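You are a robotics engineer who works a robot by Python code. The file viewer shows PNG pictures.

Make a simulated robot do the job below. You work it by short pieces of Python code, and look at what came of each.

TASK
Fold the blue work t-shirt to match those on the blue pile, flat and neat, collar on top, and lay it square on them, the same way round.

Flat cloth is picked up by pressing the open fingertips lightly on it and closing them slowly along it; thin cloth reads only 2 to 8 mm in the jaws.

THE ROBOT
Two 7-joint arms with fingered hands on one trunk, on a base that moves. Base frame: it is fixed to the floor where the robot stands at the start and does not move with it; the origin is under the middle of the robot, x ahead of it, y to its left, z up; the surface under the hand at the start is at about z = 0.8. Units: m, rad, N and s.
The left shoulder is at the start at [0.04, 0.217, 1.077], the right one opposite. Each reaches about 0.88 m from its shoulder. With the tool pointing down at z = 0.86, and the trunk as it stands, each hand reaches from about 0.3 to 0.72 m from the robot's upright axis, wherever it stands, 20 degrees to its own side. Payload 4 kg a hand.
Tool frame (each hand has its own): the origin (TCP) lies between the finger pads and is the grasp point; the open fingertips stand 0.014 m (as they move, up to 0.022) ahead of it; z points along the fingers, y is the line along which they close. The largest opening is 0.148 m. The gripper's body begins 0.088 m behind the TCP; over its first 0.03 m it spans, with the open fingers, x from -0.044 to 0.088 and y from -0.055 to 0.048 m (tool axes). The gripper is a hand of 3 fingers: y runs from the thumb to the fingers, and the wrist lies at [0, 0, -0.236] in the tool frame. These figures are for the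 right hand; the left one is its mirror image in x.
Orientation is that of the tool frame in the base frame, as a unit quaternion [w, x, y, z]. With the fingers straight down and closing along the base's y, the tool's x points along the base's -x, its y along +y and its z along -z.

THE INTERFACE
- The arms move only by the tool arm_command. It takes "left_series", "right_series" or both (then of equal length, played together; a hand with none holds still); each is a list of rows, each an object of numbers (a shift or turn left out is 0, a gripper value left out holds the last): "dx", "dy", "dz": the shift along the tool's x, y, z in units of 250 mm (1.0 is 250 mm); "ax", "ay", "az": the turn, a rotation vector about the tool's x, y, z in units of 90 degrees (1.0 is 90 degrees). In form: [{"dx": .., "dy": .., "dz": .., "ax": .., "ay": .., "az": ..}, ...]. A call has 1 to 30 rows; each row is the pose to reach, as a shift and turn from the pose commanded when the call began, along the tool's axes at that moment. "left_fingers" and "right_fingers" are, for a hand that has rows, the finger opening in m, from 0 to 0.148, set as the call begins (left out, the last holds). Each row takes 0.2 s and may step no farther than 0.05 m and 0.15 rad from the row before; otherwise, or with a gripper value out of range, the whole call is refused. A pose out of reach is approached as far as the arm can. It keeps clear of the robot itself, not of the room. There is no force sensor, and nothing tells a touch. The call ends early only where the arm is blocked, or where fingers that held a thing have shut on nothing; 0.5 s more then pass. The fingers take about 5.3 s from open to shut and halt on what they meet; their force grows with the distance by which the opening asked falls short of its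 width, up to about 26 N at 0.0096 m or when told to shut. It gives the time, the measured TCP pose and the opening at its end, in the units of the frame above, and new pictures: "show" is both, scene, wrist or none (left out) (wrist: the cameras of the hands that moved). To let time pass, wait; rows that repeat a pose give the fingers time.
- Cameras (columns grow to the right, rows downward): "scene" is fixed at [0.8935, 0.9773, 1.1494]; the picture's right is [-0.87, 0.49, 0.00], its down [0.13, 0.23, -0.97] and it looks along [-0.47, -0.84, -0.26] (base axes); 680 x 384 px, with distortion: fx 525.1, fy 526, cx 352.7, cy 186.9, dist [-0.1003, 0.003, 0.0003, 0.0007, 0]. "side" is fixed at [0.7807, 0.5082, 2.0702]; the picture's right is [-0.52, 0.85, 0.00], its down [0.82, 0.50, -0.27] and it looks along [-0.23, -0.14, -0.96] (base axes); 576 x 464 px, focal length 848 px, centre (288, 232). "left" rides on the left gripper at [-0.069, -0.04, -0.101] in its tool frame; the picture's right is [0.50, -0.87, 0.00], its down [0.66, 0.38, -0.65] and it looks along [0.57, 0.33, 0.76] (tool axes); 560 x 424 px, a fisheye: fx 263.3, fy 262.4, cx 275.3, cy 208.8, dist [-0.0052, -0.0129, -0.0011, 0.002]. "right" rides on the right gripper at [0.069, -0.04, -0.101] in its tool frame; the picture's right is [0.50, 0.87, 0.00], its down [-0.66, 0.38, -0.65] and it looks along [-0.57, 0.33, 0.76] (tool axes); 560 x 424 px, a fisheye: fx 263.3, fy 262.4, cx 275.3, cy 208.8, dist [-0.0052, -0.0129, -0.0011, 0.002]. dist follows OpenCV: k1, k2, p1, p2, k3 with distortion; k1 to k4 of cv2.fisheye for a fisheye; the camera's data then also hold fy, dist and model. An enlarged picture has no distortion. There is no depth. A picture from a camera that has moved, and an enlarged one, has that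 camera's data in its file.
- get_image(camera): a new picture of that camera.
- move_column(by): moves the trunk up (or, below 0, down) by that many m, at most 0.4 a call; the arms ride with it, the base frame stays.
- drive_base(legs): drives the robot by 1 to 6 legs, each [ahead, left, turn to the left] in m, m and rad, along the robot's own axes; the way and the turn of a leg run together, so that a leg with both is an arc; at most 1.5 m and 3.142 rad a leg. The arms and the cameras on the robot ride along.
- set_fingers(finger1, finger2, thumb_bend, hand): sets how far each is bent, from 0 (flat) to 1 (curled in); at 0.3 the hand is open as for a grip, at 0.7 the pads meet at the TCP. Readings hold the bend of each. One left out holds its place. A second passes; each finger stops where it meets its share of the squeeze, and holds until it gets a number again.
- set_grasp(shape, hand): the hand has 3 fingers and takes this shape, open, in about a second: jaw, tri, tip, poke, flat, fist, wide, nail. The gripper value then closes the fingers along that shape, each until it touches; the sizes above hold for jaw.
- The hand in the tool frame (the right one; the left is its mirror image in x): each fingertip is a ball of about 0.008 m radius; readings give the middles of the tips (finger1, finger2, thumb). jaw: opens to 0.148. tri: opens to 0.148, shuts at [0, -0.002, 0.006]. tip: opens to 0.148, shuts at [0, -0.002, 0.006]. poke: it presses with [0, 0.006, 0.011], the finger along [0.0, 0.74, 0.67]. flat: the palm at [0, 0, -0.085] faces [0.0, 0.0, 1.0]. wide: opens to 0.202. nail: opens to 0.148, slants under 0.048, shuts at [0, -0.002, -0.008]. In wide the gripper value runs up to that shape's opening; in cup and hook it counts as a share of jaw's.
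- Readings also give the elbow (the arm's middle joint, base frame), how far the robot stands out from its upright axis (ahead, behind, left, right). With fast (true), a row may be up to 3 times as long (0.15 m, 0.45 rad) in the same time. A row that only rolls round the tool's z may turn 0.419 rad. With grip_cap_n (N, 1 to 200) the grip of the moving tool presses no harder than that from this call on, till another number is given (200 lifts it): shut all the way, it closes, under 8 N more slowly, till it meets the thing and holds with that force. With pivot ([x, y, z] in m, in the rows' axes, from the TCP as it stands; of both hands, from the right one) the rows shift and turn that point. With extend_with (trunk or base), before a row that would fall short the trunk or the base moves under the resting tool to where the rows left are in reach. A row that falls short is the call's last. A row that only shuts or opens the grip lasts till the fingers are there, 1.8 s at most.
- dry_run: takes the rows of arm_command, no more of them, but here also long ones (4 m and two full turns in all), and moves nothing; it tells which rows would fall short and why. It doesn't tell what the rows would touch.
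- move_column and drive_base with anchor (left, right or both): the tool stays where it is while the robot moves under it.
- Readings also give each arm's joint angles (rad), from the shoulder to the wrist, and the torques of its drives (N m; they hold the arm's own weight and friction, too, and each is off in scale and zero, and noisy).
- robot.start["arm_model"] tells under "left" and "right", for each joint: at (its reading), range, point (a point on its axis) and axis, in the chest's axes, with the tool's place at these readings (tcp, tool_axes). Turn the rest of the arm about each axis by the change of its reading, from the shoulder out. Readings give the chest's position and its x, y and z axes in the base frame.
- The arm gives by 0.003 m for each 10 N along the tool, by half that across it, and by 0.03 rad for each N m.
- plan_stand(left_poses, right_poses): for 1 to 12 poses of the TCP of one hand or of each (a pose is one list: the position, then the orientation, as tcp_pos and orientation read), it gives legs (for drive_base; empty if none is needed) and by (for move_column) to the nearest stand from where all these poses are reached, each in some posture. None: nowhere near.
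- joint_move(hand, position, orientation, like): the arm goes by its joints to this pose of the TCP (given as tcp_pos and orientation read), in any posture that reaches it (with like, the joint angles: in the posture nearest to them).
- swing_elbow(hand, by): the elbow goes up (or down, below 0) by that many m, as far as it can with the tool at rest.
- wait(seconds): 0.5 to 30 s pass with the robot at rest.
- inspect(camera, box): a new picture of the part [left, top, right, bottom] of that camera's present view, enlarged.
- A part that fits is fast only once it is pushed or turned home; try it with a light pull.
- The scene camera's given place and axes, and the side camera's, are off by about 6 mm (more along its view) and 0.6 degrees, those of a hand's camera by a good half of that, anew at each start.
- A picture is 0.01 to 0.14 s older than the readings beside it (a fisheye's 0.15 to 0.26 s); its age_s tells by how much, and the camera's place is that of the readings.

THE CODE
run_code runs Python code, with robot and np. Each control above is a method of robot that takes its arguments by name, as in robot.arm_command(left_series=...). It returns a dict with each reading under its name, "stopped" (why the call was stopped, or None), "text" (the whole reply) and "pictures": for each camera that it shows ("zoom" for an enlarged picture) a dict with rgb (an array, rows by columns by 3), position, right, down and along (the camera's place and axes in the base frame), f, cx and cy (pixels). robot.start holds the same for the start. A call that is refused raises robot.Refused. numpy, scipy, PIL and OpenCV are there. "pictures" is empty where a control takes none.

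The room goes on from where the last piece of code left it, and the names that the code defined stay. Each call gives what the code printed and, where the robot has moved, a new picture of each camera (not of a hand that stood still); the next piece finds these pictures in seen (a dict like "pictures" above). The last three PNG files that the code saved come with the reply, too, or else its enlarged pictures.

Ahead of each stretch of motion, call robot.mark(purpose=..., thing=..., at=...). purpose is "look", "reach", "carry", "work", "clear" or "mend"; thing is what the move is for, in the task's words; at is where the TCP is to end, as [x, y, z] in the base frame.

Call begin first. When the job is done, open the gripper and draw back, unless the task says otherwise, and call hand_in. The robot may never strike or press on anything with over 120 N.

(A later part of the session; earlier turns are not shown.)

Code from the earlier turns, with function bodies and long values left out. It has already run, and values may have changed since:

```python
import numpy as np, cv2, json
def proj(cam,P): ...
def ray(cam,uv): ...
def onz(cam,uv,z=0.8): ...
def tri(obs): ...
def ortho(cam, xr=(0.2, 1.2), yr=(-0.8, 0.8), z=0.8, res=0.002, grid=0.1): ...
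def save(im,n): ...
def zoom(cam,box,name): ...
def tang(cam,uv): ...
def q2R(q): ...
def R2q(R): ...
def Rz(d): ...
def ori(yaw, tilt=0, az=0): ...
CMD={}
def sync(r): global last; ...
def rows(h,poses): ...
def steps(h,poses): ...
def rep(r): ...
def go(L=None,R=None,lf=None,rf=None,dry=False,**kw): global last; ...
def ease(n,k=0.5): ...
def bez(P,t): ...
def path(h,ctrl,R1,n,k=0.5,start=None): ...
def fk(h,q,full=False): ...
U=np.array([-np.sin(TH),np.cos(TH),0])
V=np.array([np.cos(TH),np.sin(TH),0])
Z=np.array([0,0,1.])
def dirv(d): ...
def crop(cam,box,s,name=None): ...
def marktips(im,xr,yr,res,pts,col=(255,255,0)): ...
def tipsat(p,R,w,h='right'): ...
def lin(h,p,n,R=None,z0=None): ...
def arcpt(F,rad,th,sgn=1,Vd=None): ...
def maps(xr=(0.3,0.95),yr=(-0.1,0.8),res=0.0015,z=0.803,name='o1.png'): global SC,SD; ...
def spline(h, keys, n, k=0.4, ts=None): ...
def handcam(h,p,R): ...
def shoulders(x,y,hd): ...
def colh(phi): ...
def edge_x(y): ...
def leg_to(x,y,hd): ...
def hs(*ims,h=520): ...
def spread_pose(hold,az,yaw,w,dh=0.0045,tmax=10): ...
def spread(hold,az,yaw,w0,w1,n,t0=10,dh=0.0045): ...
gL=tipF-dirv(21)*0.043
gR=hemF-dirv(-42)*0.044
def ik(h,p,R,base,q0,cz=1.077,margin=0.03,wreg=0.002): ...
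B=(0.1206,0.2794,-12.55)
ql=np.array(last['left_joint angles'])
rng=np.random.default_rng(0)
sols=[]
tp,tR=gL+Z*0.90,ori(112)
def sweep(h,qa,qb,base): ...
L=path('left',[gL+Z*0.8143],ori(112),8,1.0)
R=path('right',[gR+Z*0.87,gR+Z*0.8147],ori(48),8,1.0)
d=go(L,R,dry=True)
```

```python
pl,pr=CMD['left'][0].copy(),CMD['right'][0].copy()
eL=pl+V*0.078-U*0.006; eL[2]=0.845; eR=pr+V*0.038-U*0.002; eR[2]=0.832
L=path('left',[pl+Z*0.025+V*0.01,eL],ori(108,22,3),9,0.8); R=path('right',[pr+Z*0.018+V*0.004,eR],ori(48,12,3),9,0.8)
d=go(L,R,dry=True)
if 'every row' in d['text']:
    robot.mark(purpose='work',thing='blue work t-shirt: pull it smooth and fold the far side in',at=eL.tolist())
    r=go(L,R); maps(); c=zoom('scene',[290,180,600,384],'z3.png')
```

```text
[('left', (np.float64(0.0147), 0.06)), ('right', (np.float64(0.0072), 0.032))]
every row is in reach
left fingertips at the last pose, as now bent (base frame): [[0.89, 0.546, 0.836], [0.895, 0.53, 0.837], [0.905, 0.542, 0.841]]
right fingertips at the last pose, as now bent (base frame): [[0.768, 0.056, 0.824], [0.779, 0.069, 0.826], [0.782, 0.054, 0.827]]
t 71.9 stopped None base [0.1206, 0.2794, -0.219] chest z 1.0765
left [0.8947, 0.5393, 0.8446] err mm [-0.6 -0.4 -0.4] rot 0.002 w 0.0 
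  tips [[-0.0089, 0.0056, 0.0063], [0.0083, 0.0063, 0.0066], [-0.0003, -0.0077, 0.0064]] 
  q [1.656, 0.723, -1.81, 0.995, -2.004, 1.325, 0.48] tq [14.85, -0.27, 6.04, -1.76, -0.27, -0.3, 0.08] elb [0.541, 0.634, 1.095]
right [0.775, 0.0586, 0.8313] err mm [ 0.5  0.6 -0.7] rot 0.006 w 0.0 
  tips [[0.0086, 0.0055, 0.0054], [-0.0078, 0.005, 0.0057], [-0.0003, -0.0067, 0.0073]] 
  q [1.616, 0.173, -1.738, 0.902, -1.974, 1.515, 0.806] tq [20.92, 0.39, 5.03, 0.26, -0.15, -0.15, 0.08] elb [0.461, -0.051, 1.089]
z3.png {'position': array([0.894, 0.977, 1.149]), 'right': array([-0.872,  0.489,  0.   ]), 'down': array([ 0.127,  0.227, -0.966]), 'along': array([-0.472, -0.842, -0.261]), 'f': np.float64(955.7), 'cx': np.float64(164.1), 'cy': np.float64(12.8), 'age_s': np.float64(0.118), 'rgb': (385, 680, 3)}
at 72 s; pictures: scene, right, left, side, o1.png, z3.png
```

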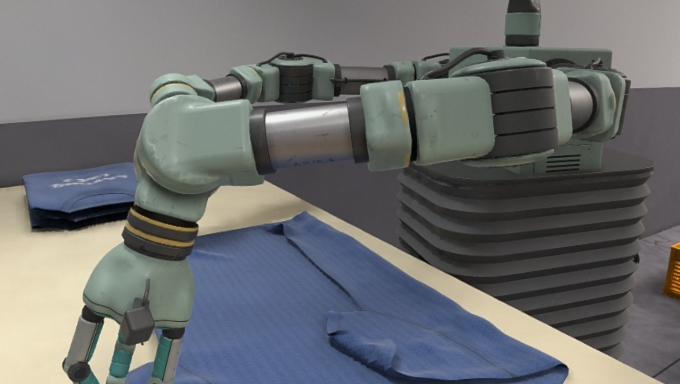

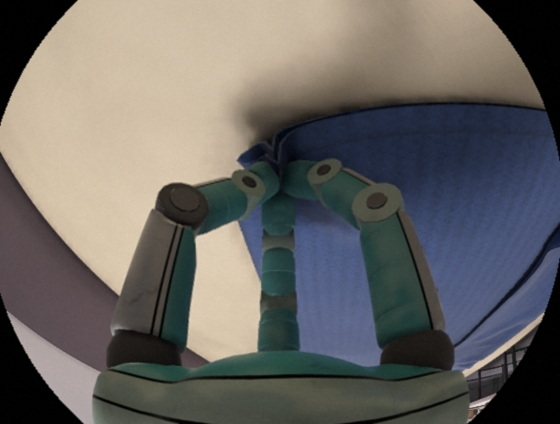

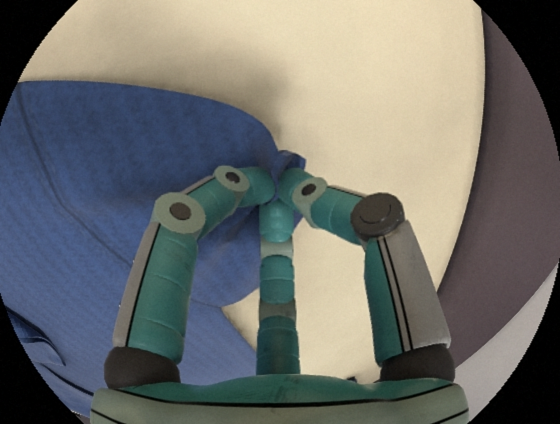

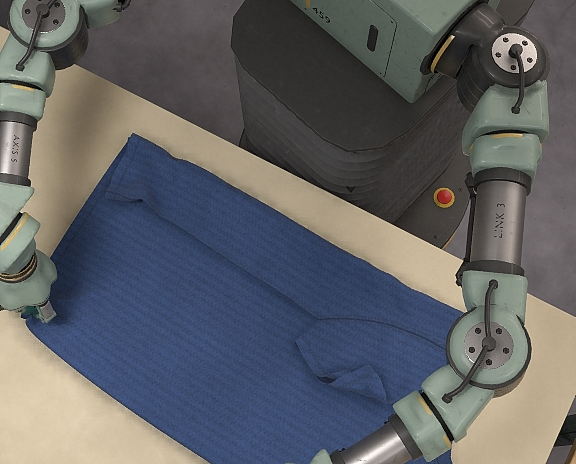

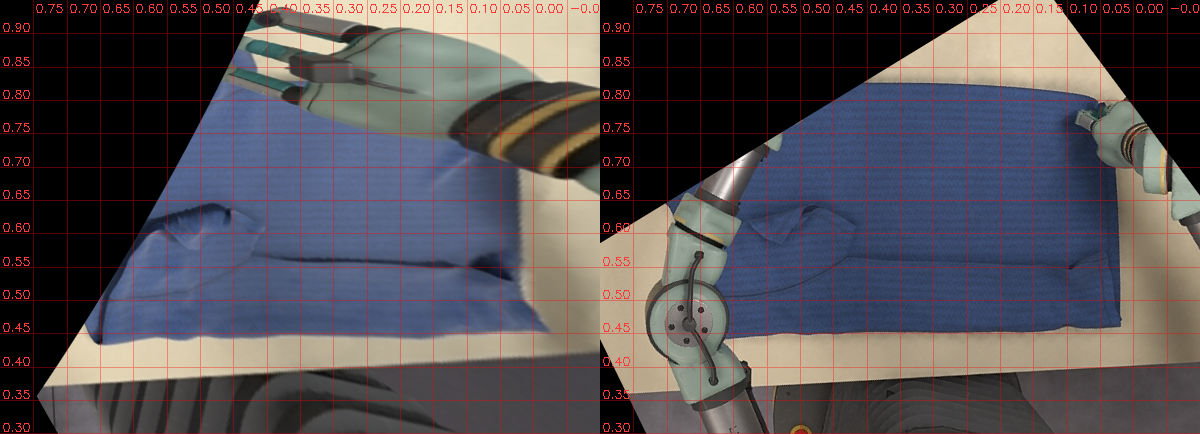

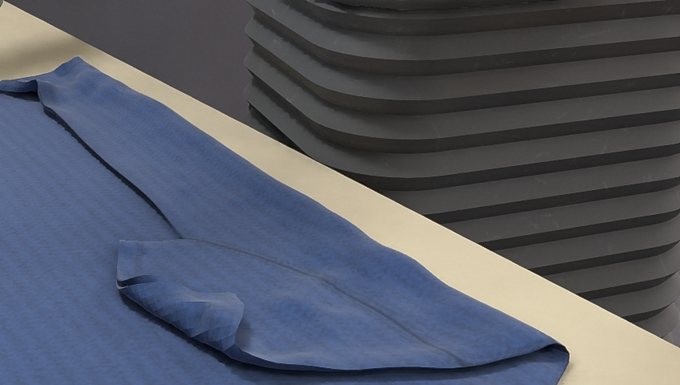

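```python
ts=[0,0.2,0.45,0.82,1]
L=spline('left',[((0.85,0.539,0.895),ori(108,22,3)),((0.757,0.54,0.922),ori(108,24,0)),((0.625,0.542,0.856),ori(108,28,-10)),((0.578,0.543,0.845),ori(108,30,-15))],20,0.5,ts)
R=spline('right',[((0.765,0.059,0.848),ori(48,20,2)),((0.739,0.06,0.853),ori(48,34,2)),((0.709,0.061,0.845),ori(48,52,2)),((0.697,0.061,0.842),ori(48,58,2))],20,0.5,ts)
print(np.linalg.norm(CMD['left'][0]-CMD['right'][0]),[round(np.linalg.norm(a[0]-b[0]),3) for a,b in zip(L,R)])
d=go(L,R,dry=True)
if 'every row' in d['text']:
    robot.mark(purpose='work',thing='blue work t-shirt: fold the far side in',at=[float(x) for x in L[-1][0]])
    r=go(L,R); maps(); c=zoom('scene',[150,180,600,384],'z3.png')
```

```text
0.49682974231805577 [np.float64(0.496), np.float64(0.494), np.float64(0.493), np.float64(0.491), np.float64(0.49), np.float64(0.488), np.float64(0.487), np.float64(0.486), np.float64(0.485), np.float64(0.485), np.float64(0.484), np.float64(0.483), np.float64(0.484), np.float64(0.485), np.float64(0.487), np.float64(0.49), np.float64(0.492), np.float64(0.494), np.float64(0.495), np.float64(0.496)]
[('left', (np.float64(0.0269), 0.018)), ('right', (np.float64(0.0071), 0.06))]
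right hand would fall short: row 16, 17, 18, 19, 20 (row 16: joint 5 at its end (1 is at the shoulder); short by 0.007 m and 0.07 rad; another posture of the arm reaches the last pose; with extend_with the robot looks for a place from which the rows are in reach)
left fingertips at the last pose, as now bent (base frame): [[0.574, 0.548, 0.835], [0.578, 0.533, 0.839], [0.587, 0.544, 0.842]]
right fingertips at the last pose, as now bent (base frame): [[0.698, 0.059, 0.831], [0.703, 0.071, 0.84], [0.705, 0.057, 0.843]]
at 72 s; pictures: scene, side
```

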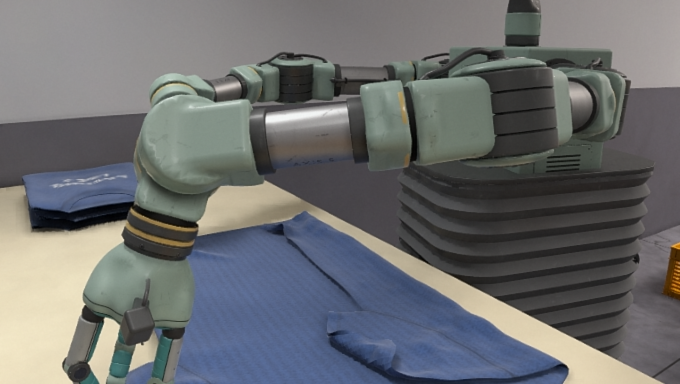

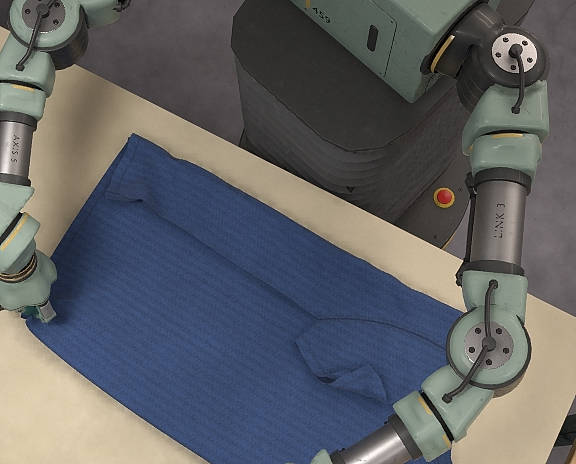

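```python
ok=False
for tl,az in[(52,14),(48,10),(45,6),(42,2)]:
    R=spline('right',[((0.765,0.059,0.848),ori(48,20,2)),((0.739,0.06,0.853),ori(48,31,az/2)),((0.709,0.061,0.845),ori(48,tl-4,az)),((0.697,0.061,0.842),ori(48,tl,az))],20,0.5,ts)
    d=go(L,R,dry=True)
    if 'every row' in d['text']: ok=True; break
print(tl,az)
if ok:
    robot.mark(purpose='work',thing='blue work t-shirt: fold the far side in',at=[float(x) for x in L[-1][0]])
    r=go(L,R); maps(); c=zoom('scene',[150,180,600,384],'z3.png')
```

```text
[('left', (np.float64(0.0269), 0.018)), ('right', (np.float64(0.0071), 0.052))]
every row is in reach
left fingertips at the last pose, as now bent (base frame): [[0.574, 0.548, 0.835], [0.578, 0.533, 0.839], [0.587, 0.544, 0.842]]
right fingertips at the last pose, as now bent (base frame): [[0.697, 0.061, 0.831], [0.702, 0.072, 0.841], [0.706, 0.058, 0.841]]
52 14
t 77.3 stopped None base [0.1206, 0.2794, -0.219] chest z 1.0764
left [0.5776, 0.5434, 0.8448] err mm [-0.4  0.4 -0.2] rot 0.008 w 0.0 
  tips [[-0.0089, 0.0056, 0.0063], [0.0083, 0.0063, 0.0066], [-0.0003, -0.0077, 0.0064]] 
  q [1.819, 1.491, -1.948, 2.51, -2.532, 1.429, 1.253] tq [4.39, -2.58, 6.22, -0.16, -0.4, -0.22, 0.08] elb [0.343, 0.825, 1.08]
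right [0.6973, 0.061, 0.8415] err mm [ 0.3  0.  -0.5] rot 0.003 w 0.0 
  tips [[0.0086, 0.0055, 0.0054], [-0.0078, 0.005, 0.0057], [-0.0003, -0.0067, 0.0073]] 
  q [1.36, 0.703, -1.581, 1.967, -2.862, 1.1, 1.784] tq [15.77, 0.22, 7.15, 1.58, -0.42, -0.33, 0.02] elb [0.351, -0.21, 1.014]
z3.png {'position': array([0.894, 0.977, 1.149]), 'right': array([-0.872,  0.489,  0.   ]), 'down': array([ 0.127,  0.227, -0.966]), 'along': array([-0.472, -0.842, -0.261]), 'f': np.float64(765.8), 'cx': np.float64(305.2), 'cy': np.float64(71.1), 'age_s': np.float64(0.11), 'rgb': (385, 680, 3)}
at 77 s; pictures: scene, right, left, side, o1.png, z3.png
```

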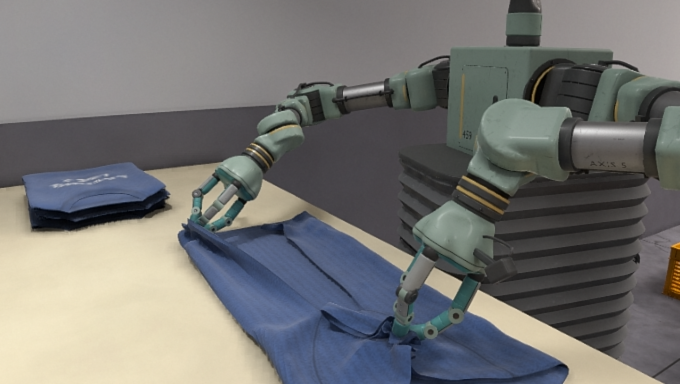

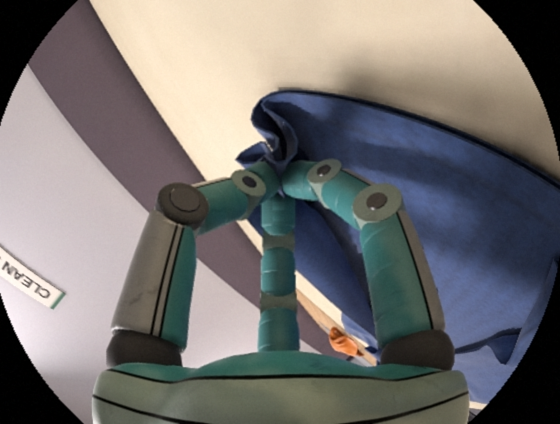

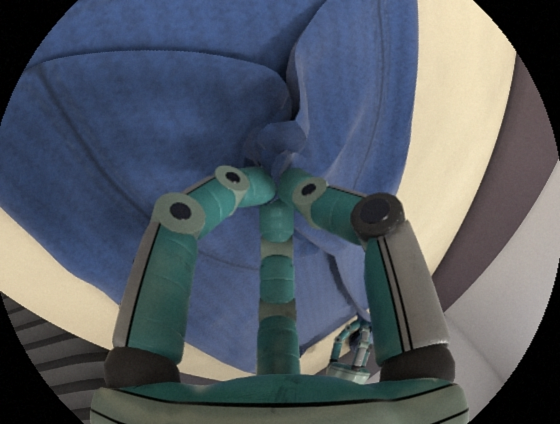

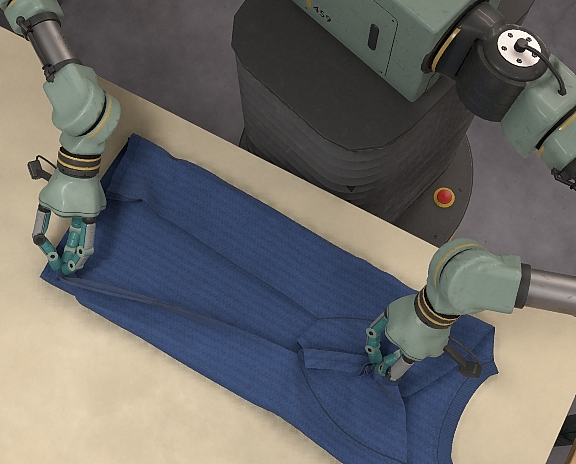

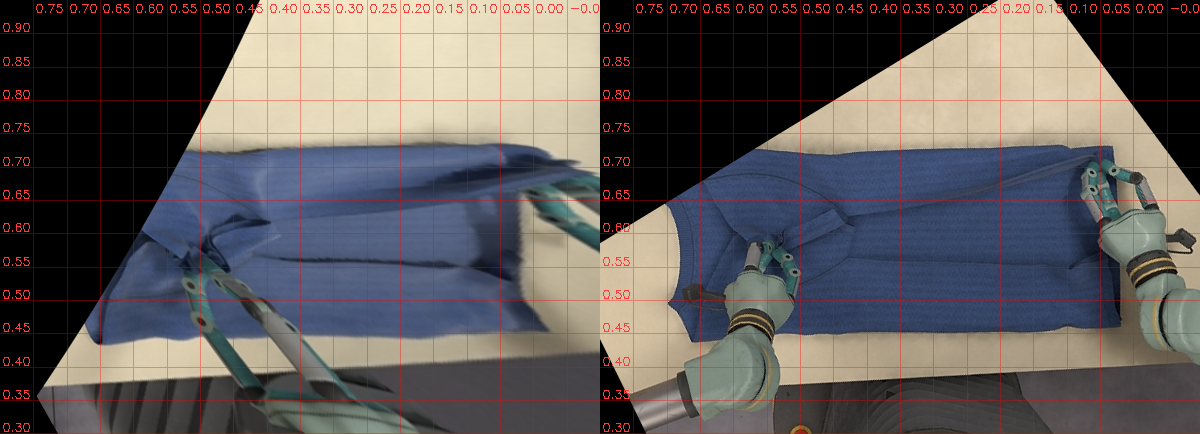

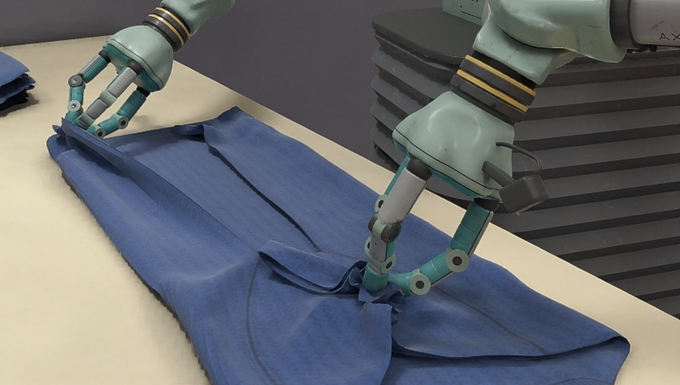

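```python
eL=np.array([0.556,0.541,0.843]); eR=np.array([0.687,0.059,0.839])
L=path('left',[eL],ori(108,24,-20),4,0.8); R=path('right',[eR],ori(48,49,14),4,0.8)
d=go(L,R,dry=True)
if 'every row' in d['text']:
    r=go(L,R); maps(); 
    lz=robot.get_image(camera='left')['pictures']['left']; save(ortho(lz,(0.4,0.8),(0.4,0.8),0.806,0.0008,0.05),'o2.png')
```

```text
[('left', (np.float64(0.0072), 0.036)), ('right', (np.float64(0.0035), 0.017))]
every row is in reach
left fingertips at the last pose, as now bent (base frame): [[0.551, 0.546, 0.834], [0.555, 0.53, 0.837], [0.565, 0.542, 0.839]]
right fingertips at the last pose, as now bent (base frame): [[0.686, 0.059, 0.828], [0.692, 0.07, 0.838], [0.696, 0.056, 0.838]]
t 78.7 stopped None base [0.1206, 0.2794, -0.219] chest z 1.0764
left [0.5557, 0.5408, 0.8434] err mm [-0.3 -0.2  0.4] rot 0.004 w 0.0 
  tips [[-0.0089, 0.0056, 0.0063], [0.0083, 0.0063, 0.0066], [-0.0003, -0.0077, 0.0064]] 
  q [1.833, 1.497, -1.922, 2.508, -2.395, 1.47, 1.185] tq [4.54, -2.13, 5.96, -0.19, -0.16, -0.24, -0.06] elb [0.341, 0.825, 1.081]
right [0.6873, 0.059, 0.8388] err mm [ 0.3  0.  -0.2] rot 0.005 w 0.0 
  tips [[0.0086, 0.0055, 0.0054], [-0.0078, 0.005, 0.0057], [-0.0003, -0.0067, 0.0073]] 
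  q [1.386, 0.707, -1.595, 1.983, -2.806, 1.138, 1.751] tq [15.38, 0.22, 7.05, 1.52, -0.44, -0.36, 0.02] elb [0.351, -0.212, 1.022]
at 79 s; pictures: scene, right, left, side, o1.png, o2.png
```

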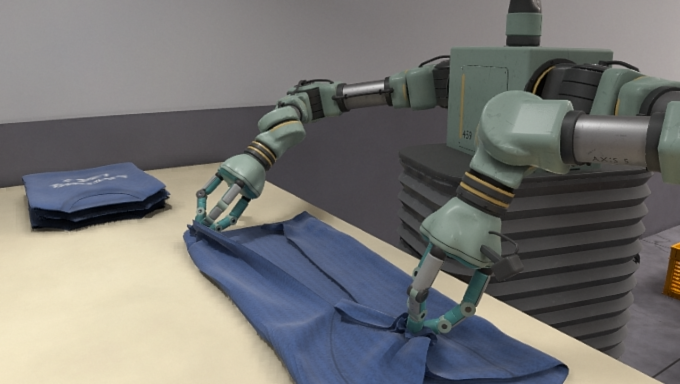

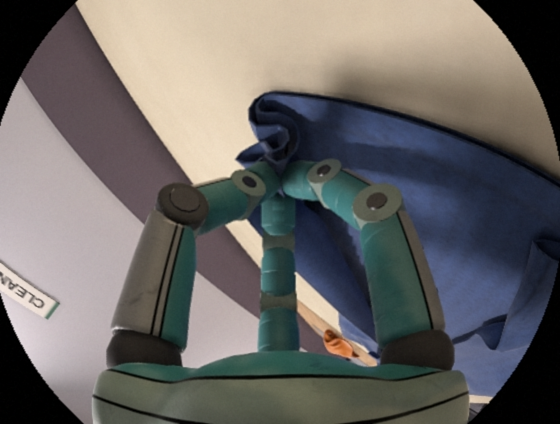

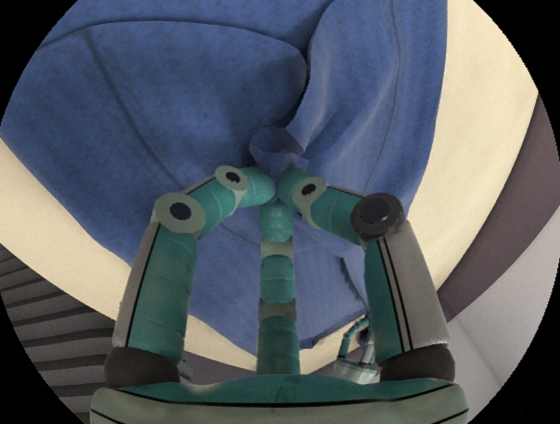

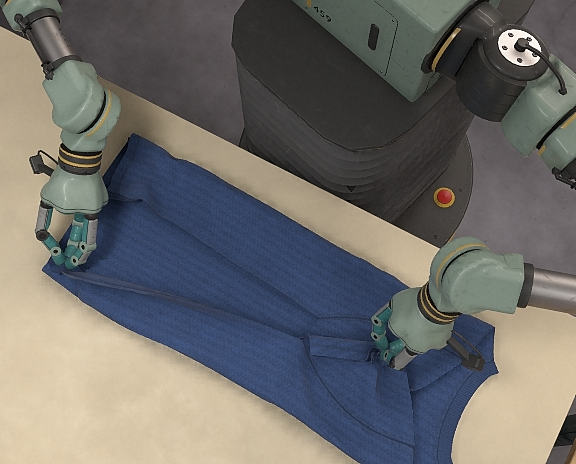

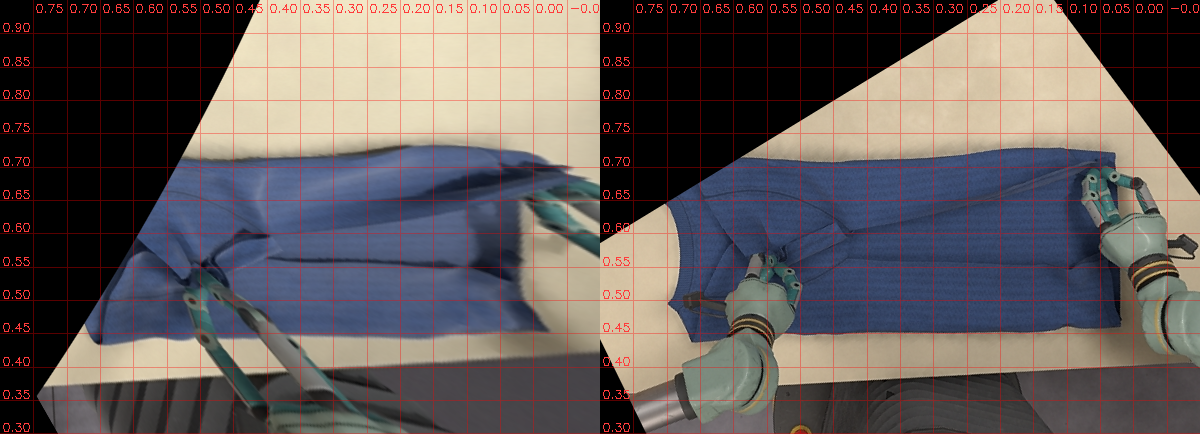

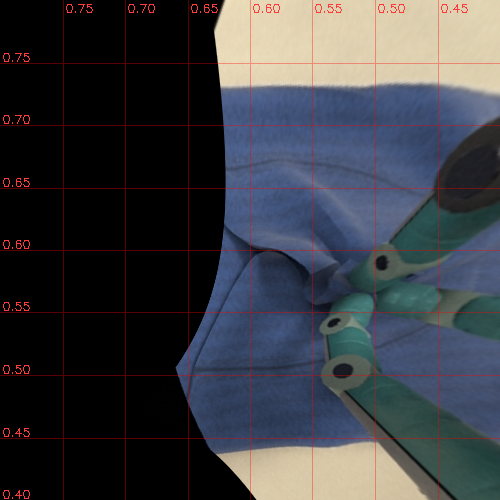

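```python
pl,pr=CMD['left'][0].copy(),CMD['right'][0].copy()
ts=[0,0.3,0.6,1]
L=spline('left',[(pl+[-0.004,0,0.005],ori(108,22,-20)),(pl+[-0.024,0,0.022],ori(108,13,-20)),((0.565,0.545,0.915),ori(115,0,0))],12,0.2,ts)
R=spline('right',[(pr+[-0.006,0,0.008],ori(48,48,14)),(pr+[-0.035,0,0.022],ori(48,38,14)),((0.665,0.065,0.915),ori(45,10,14))],12,0.2,ts)
d=go(L,R,dry=True)
if 'every row' in d['text']:
    robot.mark(purpose='clear',thing='far flap of the blue work t-shirt',at=[float(x) for x in L[-1][0]])
    r=go(L,R,lf=0.035,rf=0.035); maps(); c=zoom('scene',[160,200,580,384],'z3.png'); c2=zoom('side',[30,120,510,464],'z2.png')
```

```text
[('left', (np.float64(0.0156), 0.056)), ('right', (np.float64(0.014), 0.107))]
every row is in reach
left fingertips at the last pose, as now bent (base frame): [[0.556, 0.55, 0.909], [0.563, 0.535, 0.908], [0.571, 0.548, 0.908]]
right fingertips at the last pose, as now bent (base frame): [[0.657, 0.064, 0.907], [0.668, 0.075, 0.91], [0.671, 0.061, 0.91]]
t 81.9 stopped None base [0.1206, 0.2794, -0.219] chest z 1.0778
left [0.5646, 0.5448, 0.9152] err mm [-0.4 -0.2  0.2] rot 0.003 w 0.0347 
  tips [[-0.0231, 0.0134, 0.006], [0.0236, 0.0132, 0.0056], [0.0002, -0.026, 0.006]] 
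  q [2.035, 1.236, -1.866, 2.155, -2.012, 1.962, 0.915] tq [8.03, -4.08, 6.78, -2.3, 0.12, 0.01, -0.04] elb [0.413, 0.782, 1.137]
right [0.6651, 0.0655, 0.915] err mm [0.1 0.5 0. ] rot 0.007 w 0.0367 
  tips [[0.0225, 0.013, 0.0058], [-0.0215, 0.013, 0.0049], [0.0, -0.0262, 0.0064]] 
  q [1.796, 0.428, -1.705, 1.515, -1.977, 1.672, 1.136] tq [18.85, -0.96, 6.4, -0.68, 0.0, 0.02, -0.02] elb [0.414, -0.134, 1.152]
z3.png {'position': array([0.894, 0.977, 1.149]), 'right': array([-0.872,  0.489,  0.   ]), 'down': array([ 0.127,  0.227, -0.966]), 'along': array([-0.472, -0.842, -0.261]), 'f': np.float64(823.1), 'cx': np.float64(311.4), 'cy': np.float64(47.7), 'age_s': np.float64(0.127), 'rgb': (385, 680, 3)}
z2.png {'position': array([0.781, 0.508, 2.07 ]), 'right': array([-0.521,  0.854,  0.   ]), 'down': array([ 0.821,  0.501, -0.274]), 'along': array([-0.234, -0.143, -0.962]), 'f': np.float64(1017.0), 'cx': np.float64(309.6), 'cy': np.float64(185.6), 'age_s': np.float64(0.135), 'rgb': (464, 576, 3)}
at 82 s; pictures: scene, right, left, side, o1.png, z3.png, z2.png
```

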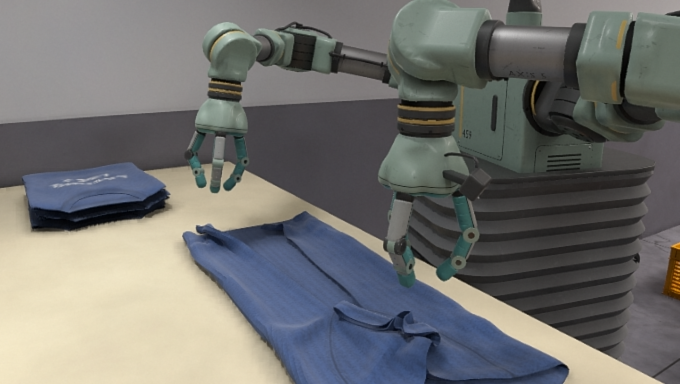

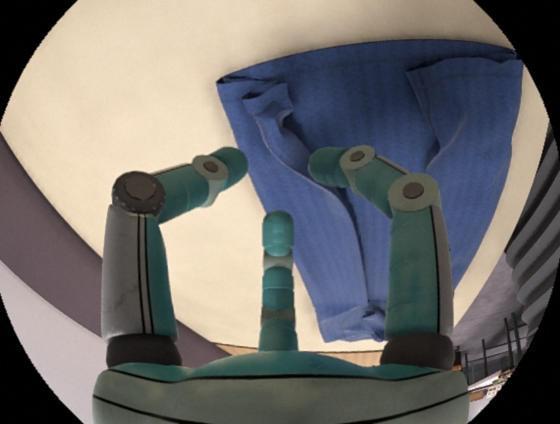

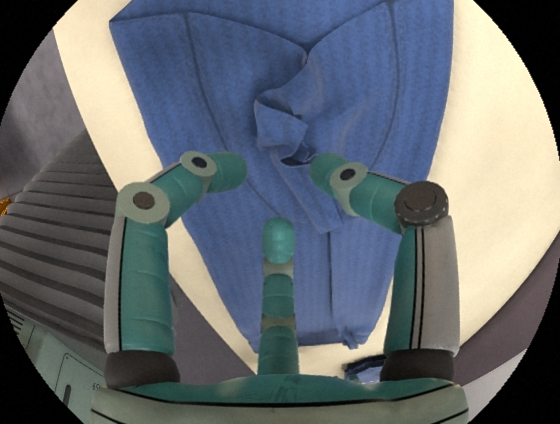

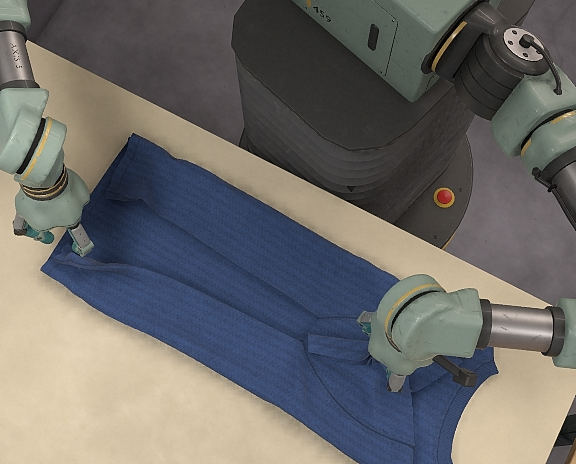

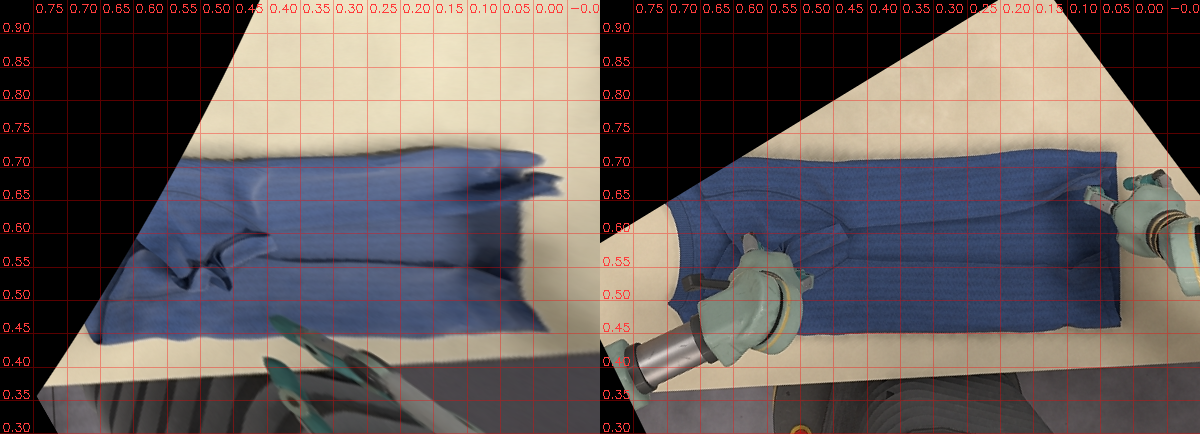

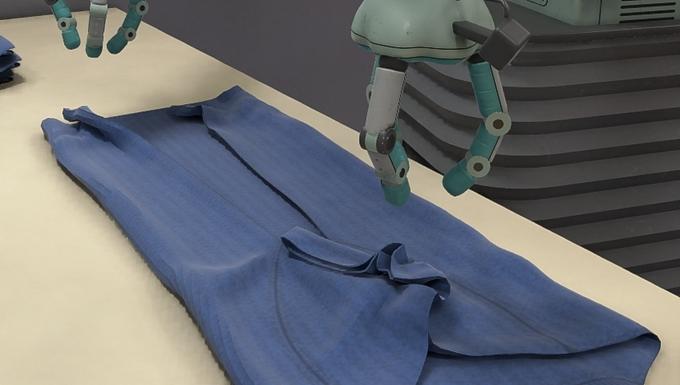

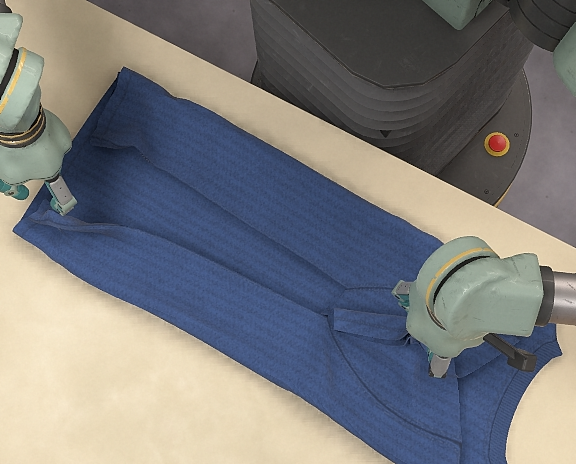

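```python
S6=dict(seen)
zl=zoom('left',[220,30,380,250],'a.png'); zr=zoom('right',[200,55,360,215],'b.png'); zs=zoom('scene',[320,285,460,384],'c.png'); zh=zoom('scene',[175,210,255,265],'d.png')
save(hs(zl['rgb'],zr['rgb']),'z1.png'); save(np.vstack([zs['rgb'],zh['rgb']]),'z2.png')
o1=ortho(zl,(0.45,0.73),(0.40,0.68),0.825,0.0005,0.025); o2=ortho(zr,(0.55,0.83),(-0.02,0.26),0.82,0.0005,0.025)
n=min(o1.shape[0],o2.shape[0]); save(np.hstack([o1[:n],o2[:n]]),'o1.png')
```

```text
a.png {'position': array([0.572, 0.624, 1.016]), 'right': array([ 0.996, -0.09 , -0.001]), 'down': array([-0.068, -0.75 ,  0.658]), 'along': array([-0.06 , -0.655, -0.753]), 'f': np.float64(533.8), 'cx': np.float64(211.1), 'cy': np.float64(470.5), 'age_s': np.float64(0.205), 'rgb': (560, 560, 3)}
b.png {'position': array([ 0.628, -0.016,  1.008]), 'right': array([-0.954,  0.258, -0.154]), 'down': array([0.077, 0.706, 0.704]), 'along': array([ 0.29 ,  0.66 , -0.693]), 'f': np.float64(775.9), 'cx': np.float64(262.0), 'cy': np.float64(541.0), 'age_s': np.float64(0.202), 'rgb': (560, 560, 3)}
c.png {'position': array([0.894, 0.977, 1.149]), 'right': array([-0.872,  0.489,  0.   ]), 'down': array([ 0.127,  0.227, -0.966]), 'along': array([-0.472, -0.842, -0.261]), 'f': np.float64(1980.2), 'cx': np.float64(196.6), 'cy': np.float64(-370.8), 'age_s': np.float64(0.127), 'rgb': (385, 680, 3)}
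d.png {'position': array([0.894, 0.977, 1.149]), 'right': array([-0.872,  0.489,  0.   ]), 'down': array([ 0.127,  0.227, -0.966]), 'along': array([-0.472, -0.842, -0.261]), 'f': np.float64(3608.7), 'cx': np.float64(1297.0), 'cy': np.float64(-159.0), 'age_s': np.float64(0.127), 'rgb': (385, 680, 3)}
at 82 s; pictures: z1.png, z2.png, o1.png
```

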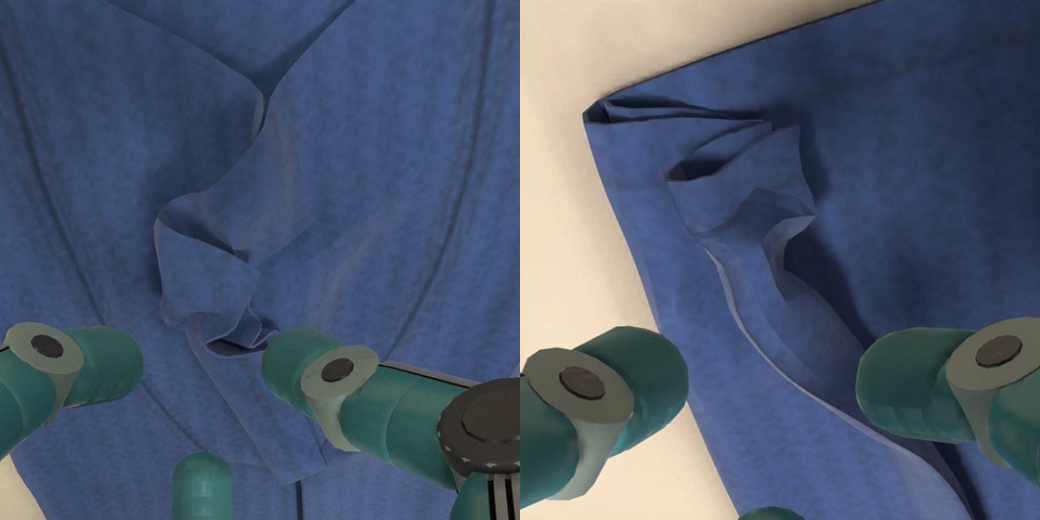

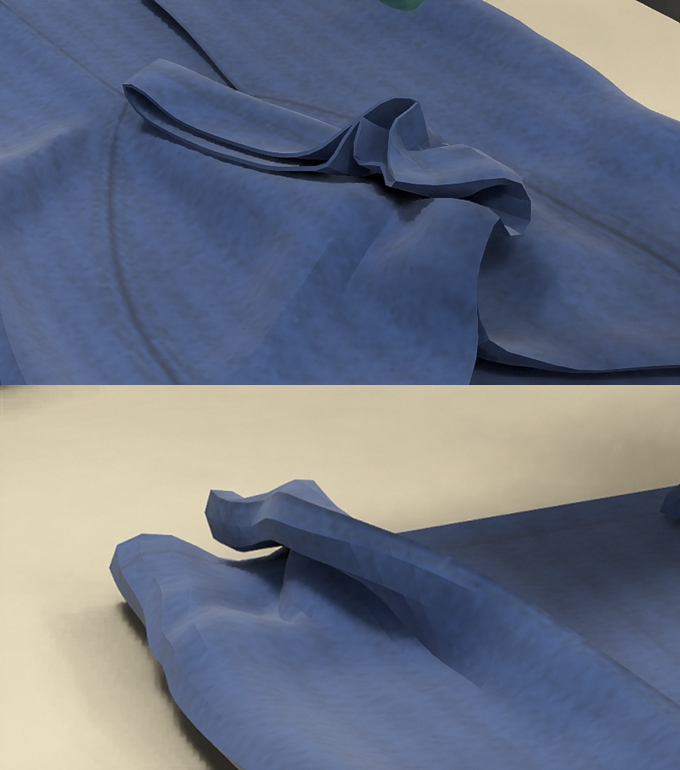

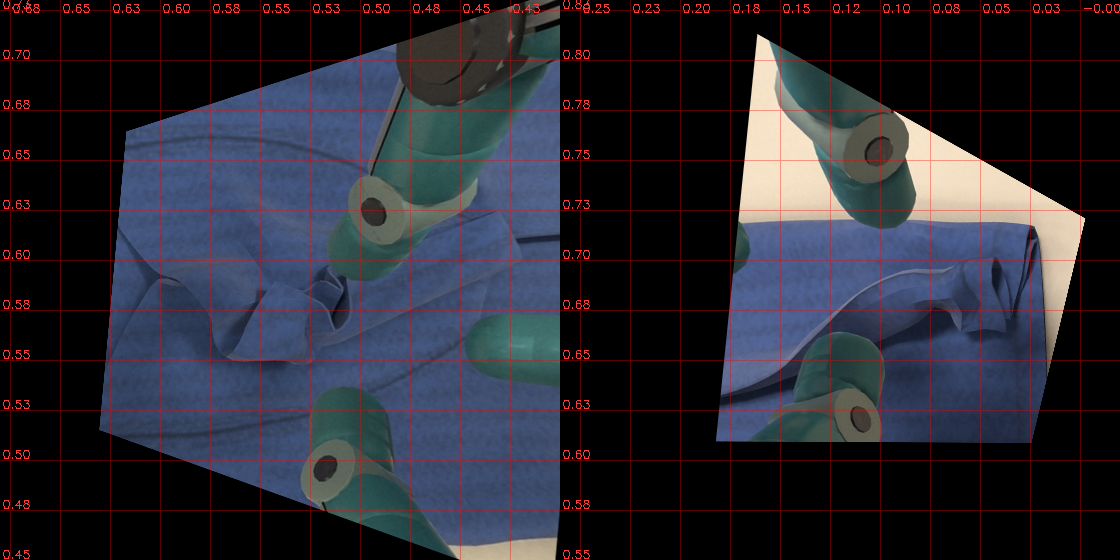

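```python
tL=np.array([0.617,0.536,0.8190]); tR=np.array([0.703,0.066,0.8168])
oL=ori(157,4.5,187); oR=ori(48,4.5,198)
print(np.round(tipsat(tL,oL,0.025),4),np.round(tipsat(tR,oR,0.025),4))
L=path('left',[np.array([0.64,0.54,0.91]),tL+[0.03,0.003,0.035],tL],oL,11,0.7)
R=path('right',[np.array([0.735,0.072,0.90]),tR+[0.03,0.008,0.03],tR],oR,11,0.7)
d=go(L,R,dry=True)
if 'every row' in d['text']:
    robot.mark(purpose='work',thing='blue work t-shirt: smooth the far sleeve end and hem corner',at=tL.tolist())
    r=go(L,R,lf=0.025,rf=0.025); print(r['left_bend'],r['right_bend'])
    zl=zoom('left',[150,100,390,300],'a.png'); zr=zoom('right',[160,100,400,300],'b.png'); save(hs(zl['rgb'],zr['rgb']),'z1.png'); c=zoom('scene',[160,200,580,384],'z3.png')
```

```text
[[0.6288 0.5196 0.8122]
 [0.5962 0.5335 0.8146]
 [0.6245 0.5548 0.8122]] [[0.6831 0.0595 0.8124]
 [0.7068 0.0859 0.81  ]
 [0.7178 0.0521 0.81  ]]
[('left', (np.float64(0.0163), 0.09)), ('right', (np.float64(0.0154), 0.032))]
every row is in reach
left fingertips at the last pose, as now bent (base frame): [[0.59, 0.533, 0.815], [0.633, 0.515, 0.812], [0.627, 0.56, 0.812]]
right fingertips at the last pose, as now bent (base frame): [[0.679, 0.059, 0.813], [0.708, 0.091, 0.811], [0.722, 0.049, 0.81]]
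t 84.7 stopped None base [0.1207, 0.2794, -0.219] chest z 1.0777
left [0.6171, 0.536, 0.8196] err mm [0.1 0.  0.6] rot 0.002 w 0.025 
  tips [[-0.0165, 0.0093, 0.0055], [0.0177, 0.0104, 0.0058], [0.0004, -0.0205, 0.0063]] 
  q [1.717, 1.121, -1.836, 1.908, -2.028, 1.752, 1.616] tq [8.63, -1.61, 6.02, -0.32, 0.41, 0.18, 0.06] elb [0.456, 0.753, 1.098]
right [0.7047, 0.0669, 0.8187] err mm [1.7 0.9 1.9] rot 0.003 w 0.0254 
  tips [[0.0169, 0.0106, 0.0062], [-0.0171, 0.0096, 0.005], [0.0004, -0.02, 0.0061]] 
  q [1.642, 0.14, -1.85, 0.913, -1.885, 1.778, 0.7] tq [18.01, -0.61, 3.62, -0.65, 0.05, 0.31, -0.01] elb [0.464, -0.04, 1.097]
[0.64, 0.63, 0.63] [0.64, 0.64, 0.63]
a.png {'position': array([0.577, 0.601, 0.923]), 'right': array([ 0.798,  0.598, -0.071]), 'down': array([ 0.504, -0.598,  0.624]), 'along': array([ 0.331, -0.534, -0.778]), 'f': np.float64(531.5), 'cx': np.float64(294.5), 'cy': np.float64(302.9), 'age_s': np.float64(0.177), 'rgb': (560, 560, 3)}
b.png {'position': array([ 0.696, -0.009,  0.922]), 'right': array([-0.976,  0.207,  0.07 ]), 'down': array([0.205, 0.757, 0.621]), 'along': array([ 0.076,  0.62 , -0.781]), 'f': np.float64(531.8), 'cx': np.float64(266.9), 'cy': np.float64(302.9), 'age_s': np.float64(0.212), 'rgb': (560, 560, 3)}
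z3.png {'position': array([0.894, 0.977, 1.149]), 'right': array([-0.872,  0.489,  0.   ]), 'down': array([ 0.127,  0.227, -0.966]), 'along': array([-0.472, -0.842, -0.261]), 'f': np.float64(823.1), 'cx': np.float64(311.4), 'cy': np.float64(47.7), 'age_s': np.float64(0.132), 'rgb': (385, 680, 3)}
at 86 s; pictures: scene, right, left, side, b.png, z1.png, z3.png
```

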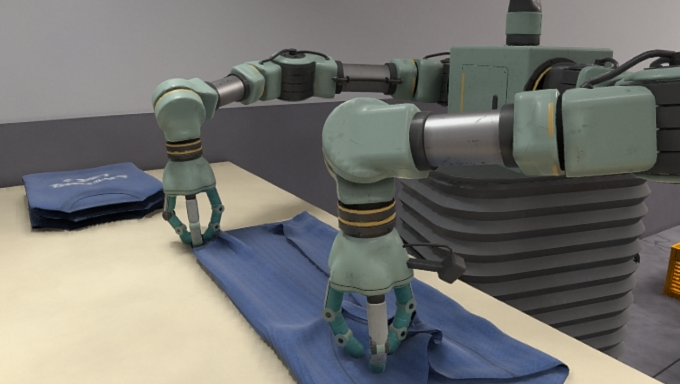

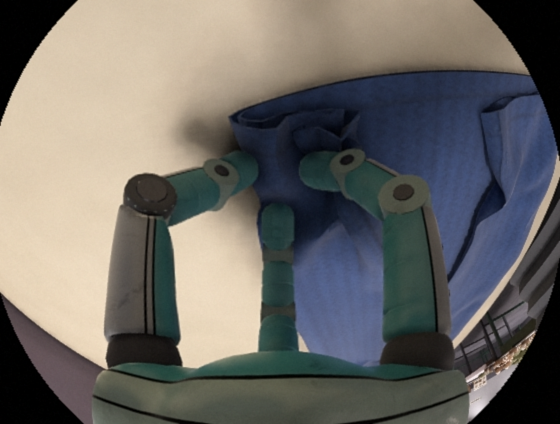

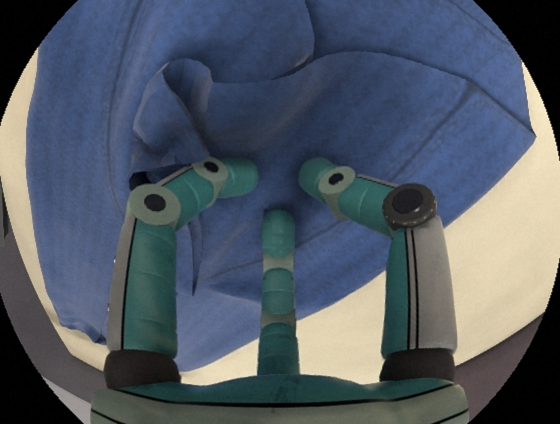

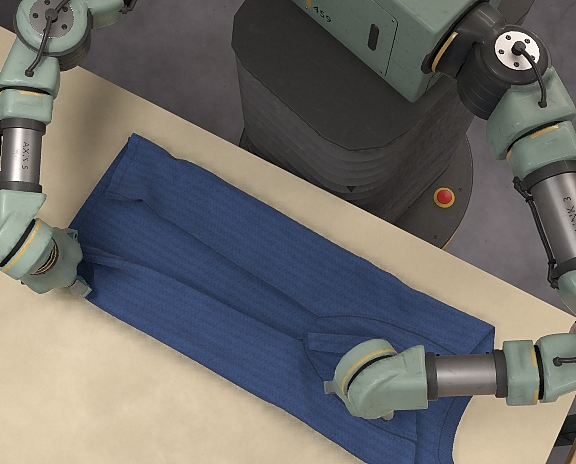

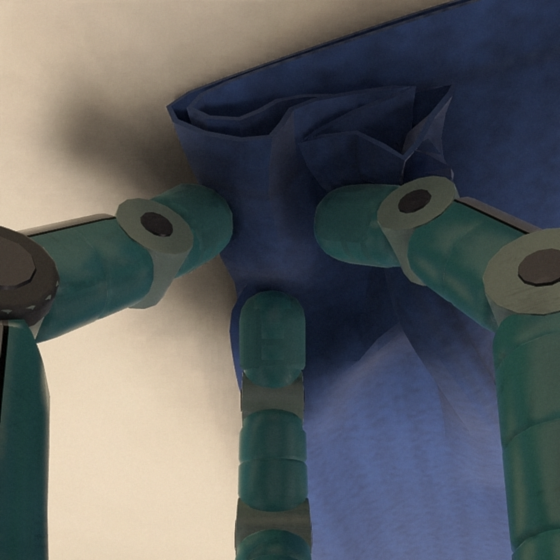

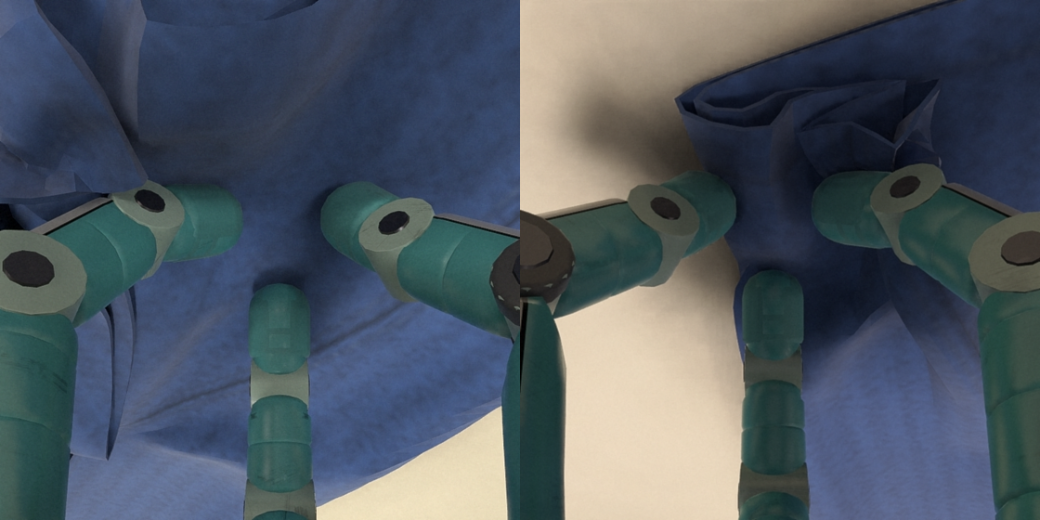

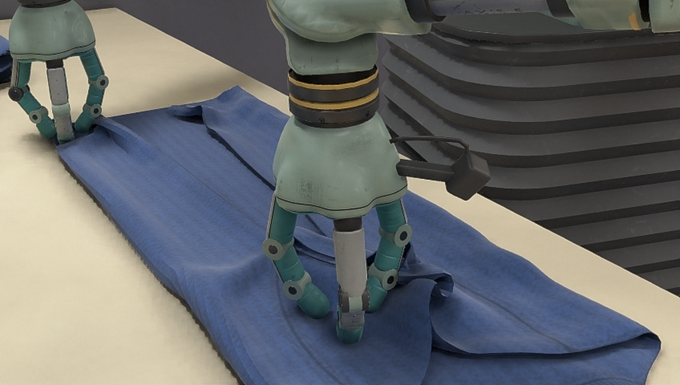

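```python
r=robot.set_fingers(finger1=0.17,hand='left'); print(r['t'],r['left_bend'],r['left_fingertips'],r['stopped'])
r=robot.set_fingers(finger1=0.27,hand='right'); last=r; print(r['t'],r['left_bend'],r['left_fingertips'],r['right_bend'],r['right_fingertips'],r['stopped'])
maps(); c=zoom('scene',[160,200,580,384],'z3.png')
```

```text
88.1 [0.33, 0.63, 0.63] [[-0.0668, 0.0382, 0.0049], [0.0168, 0.0109, 0.0059], [0.0001, -0.0198, 0.0062]] None
89.6 [0.17, 0.63, 0.63] [[-0.0836, 0.0482, -0.002], [0.0166, 0.0097, 0.0061], [0.0004, -0.0208, 0.0064]] [0.32, 0.63, 0.63] [[0.0681, 0.039, 0.0052], [-0.0183, 0.0101, 0.0059], [0.0003, -0.0206, 0.0057]] None
z3.png {'position': array([0.894, 0.977, 1.149]), 'right': array([-0.872,  0.489,  0.   ]), 'down': array([ 0.127,  0.227, -0.966]), 'along': array([-0.472, -0.842, -0.261]), 'f': np.float64(823.1), 'cx': np.float64(311.4), 'cy': np.float64(47.7), 'age_s': np.float64(0.138), 'rgb': (385, 680, 3)}
at 90 s; pictures: scene, right, left, side, o1.png, z3.png
```

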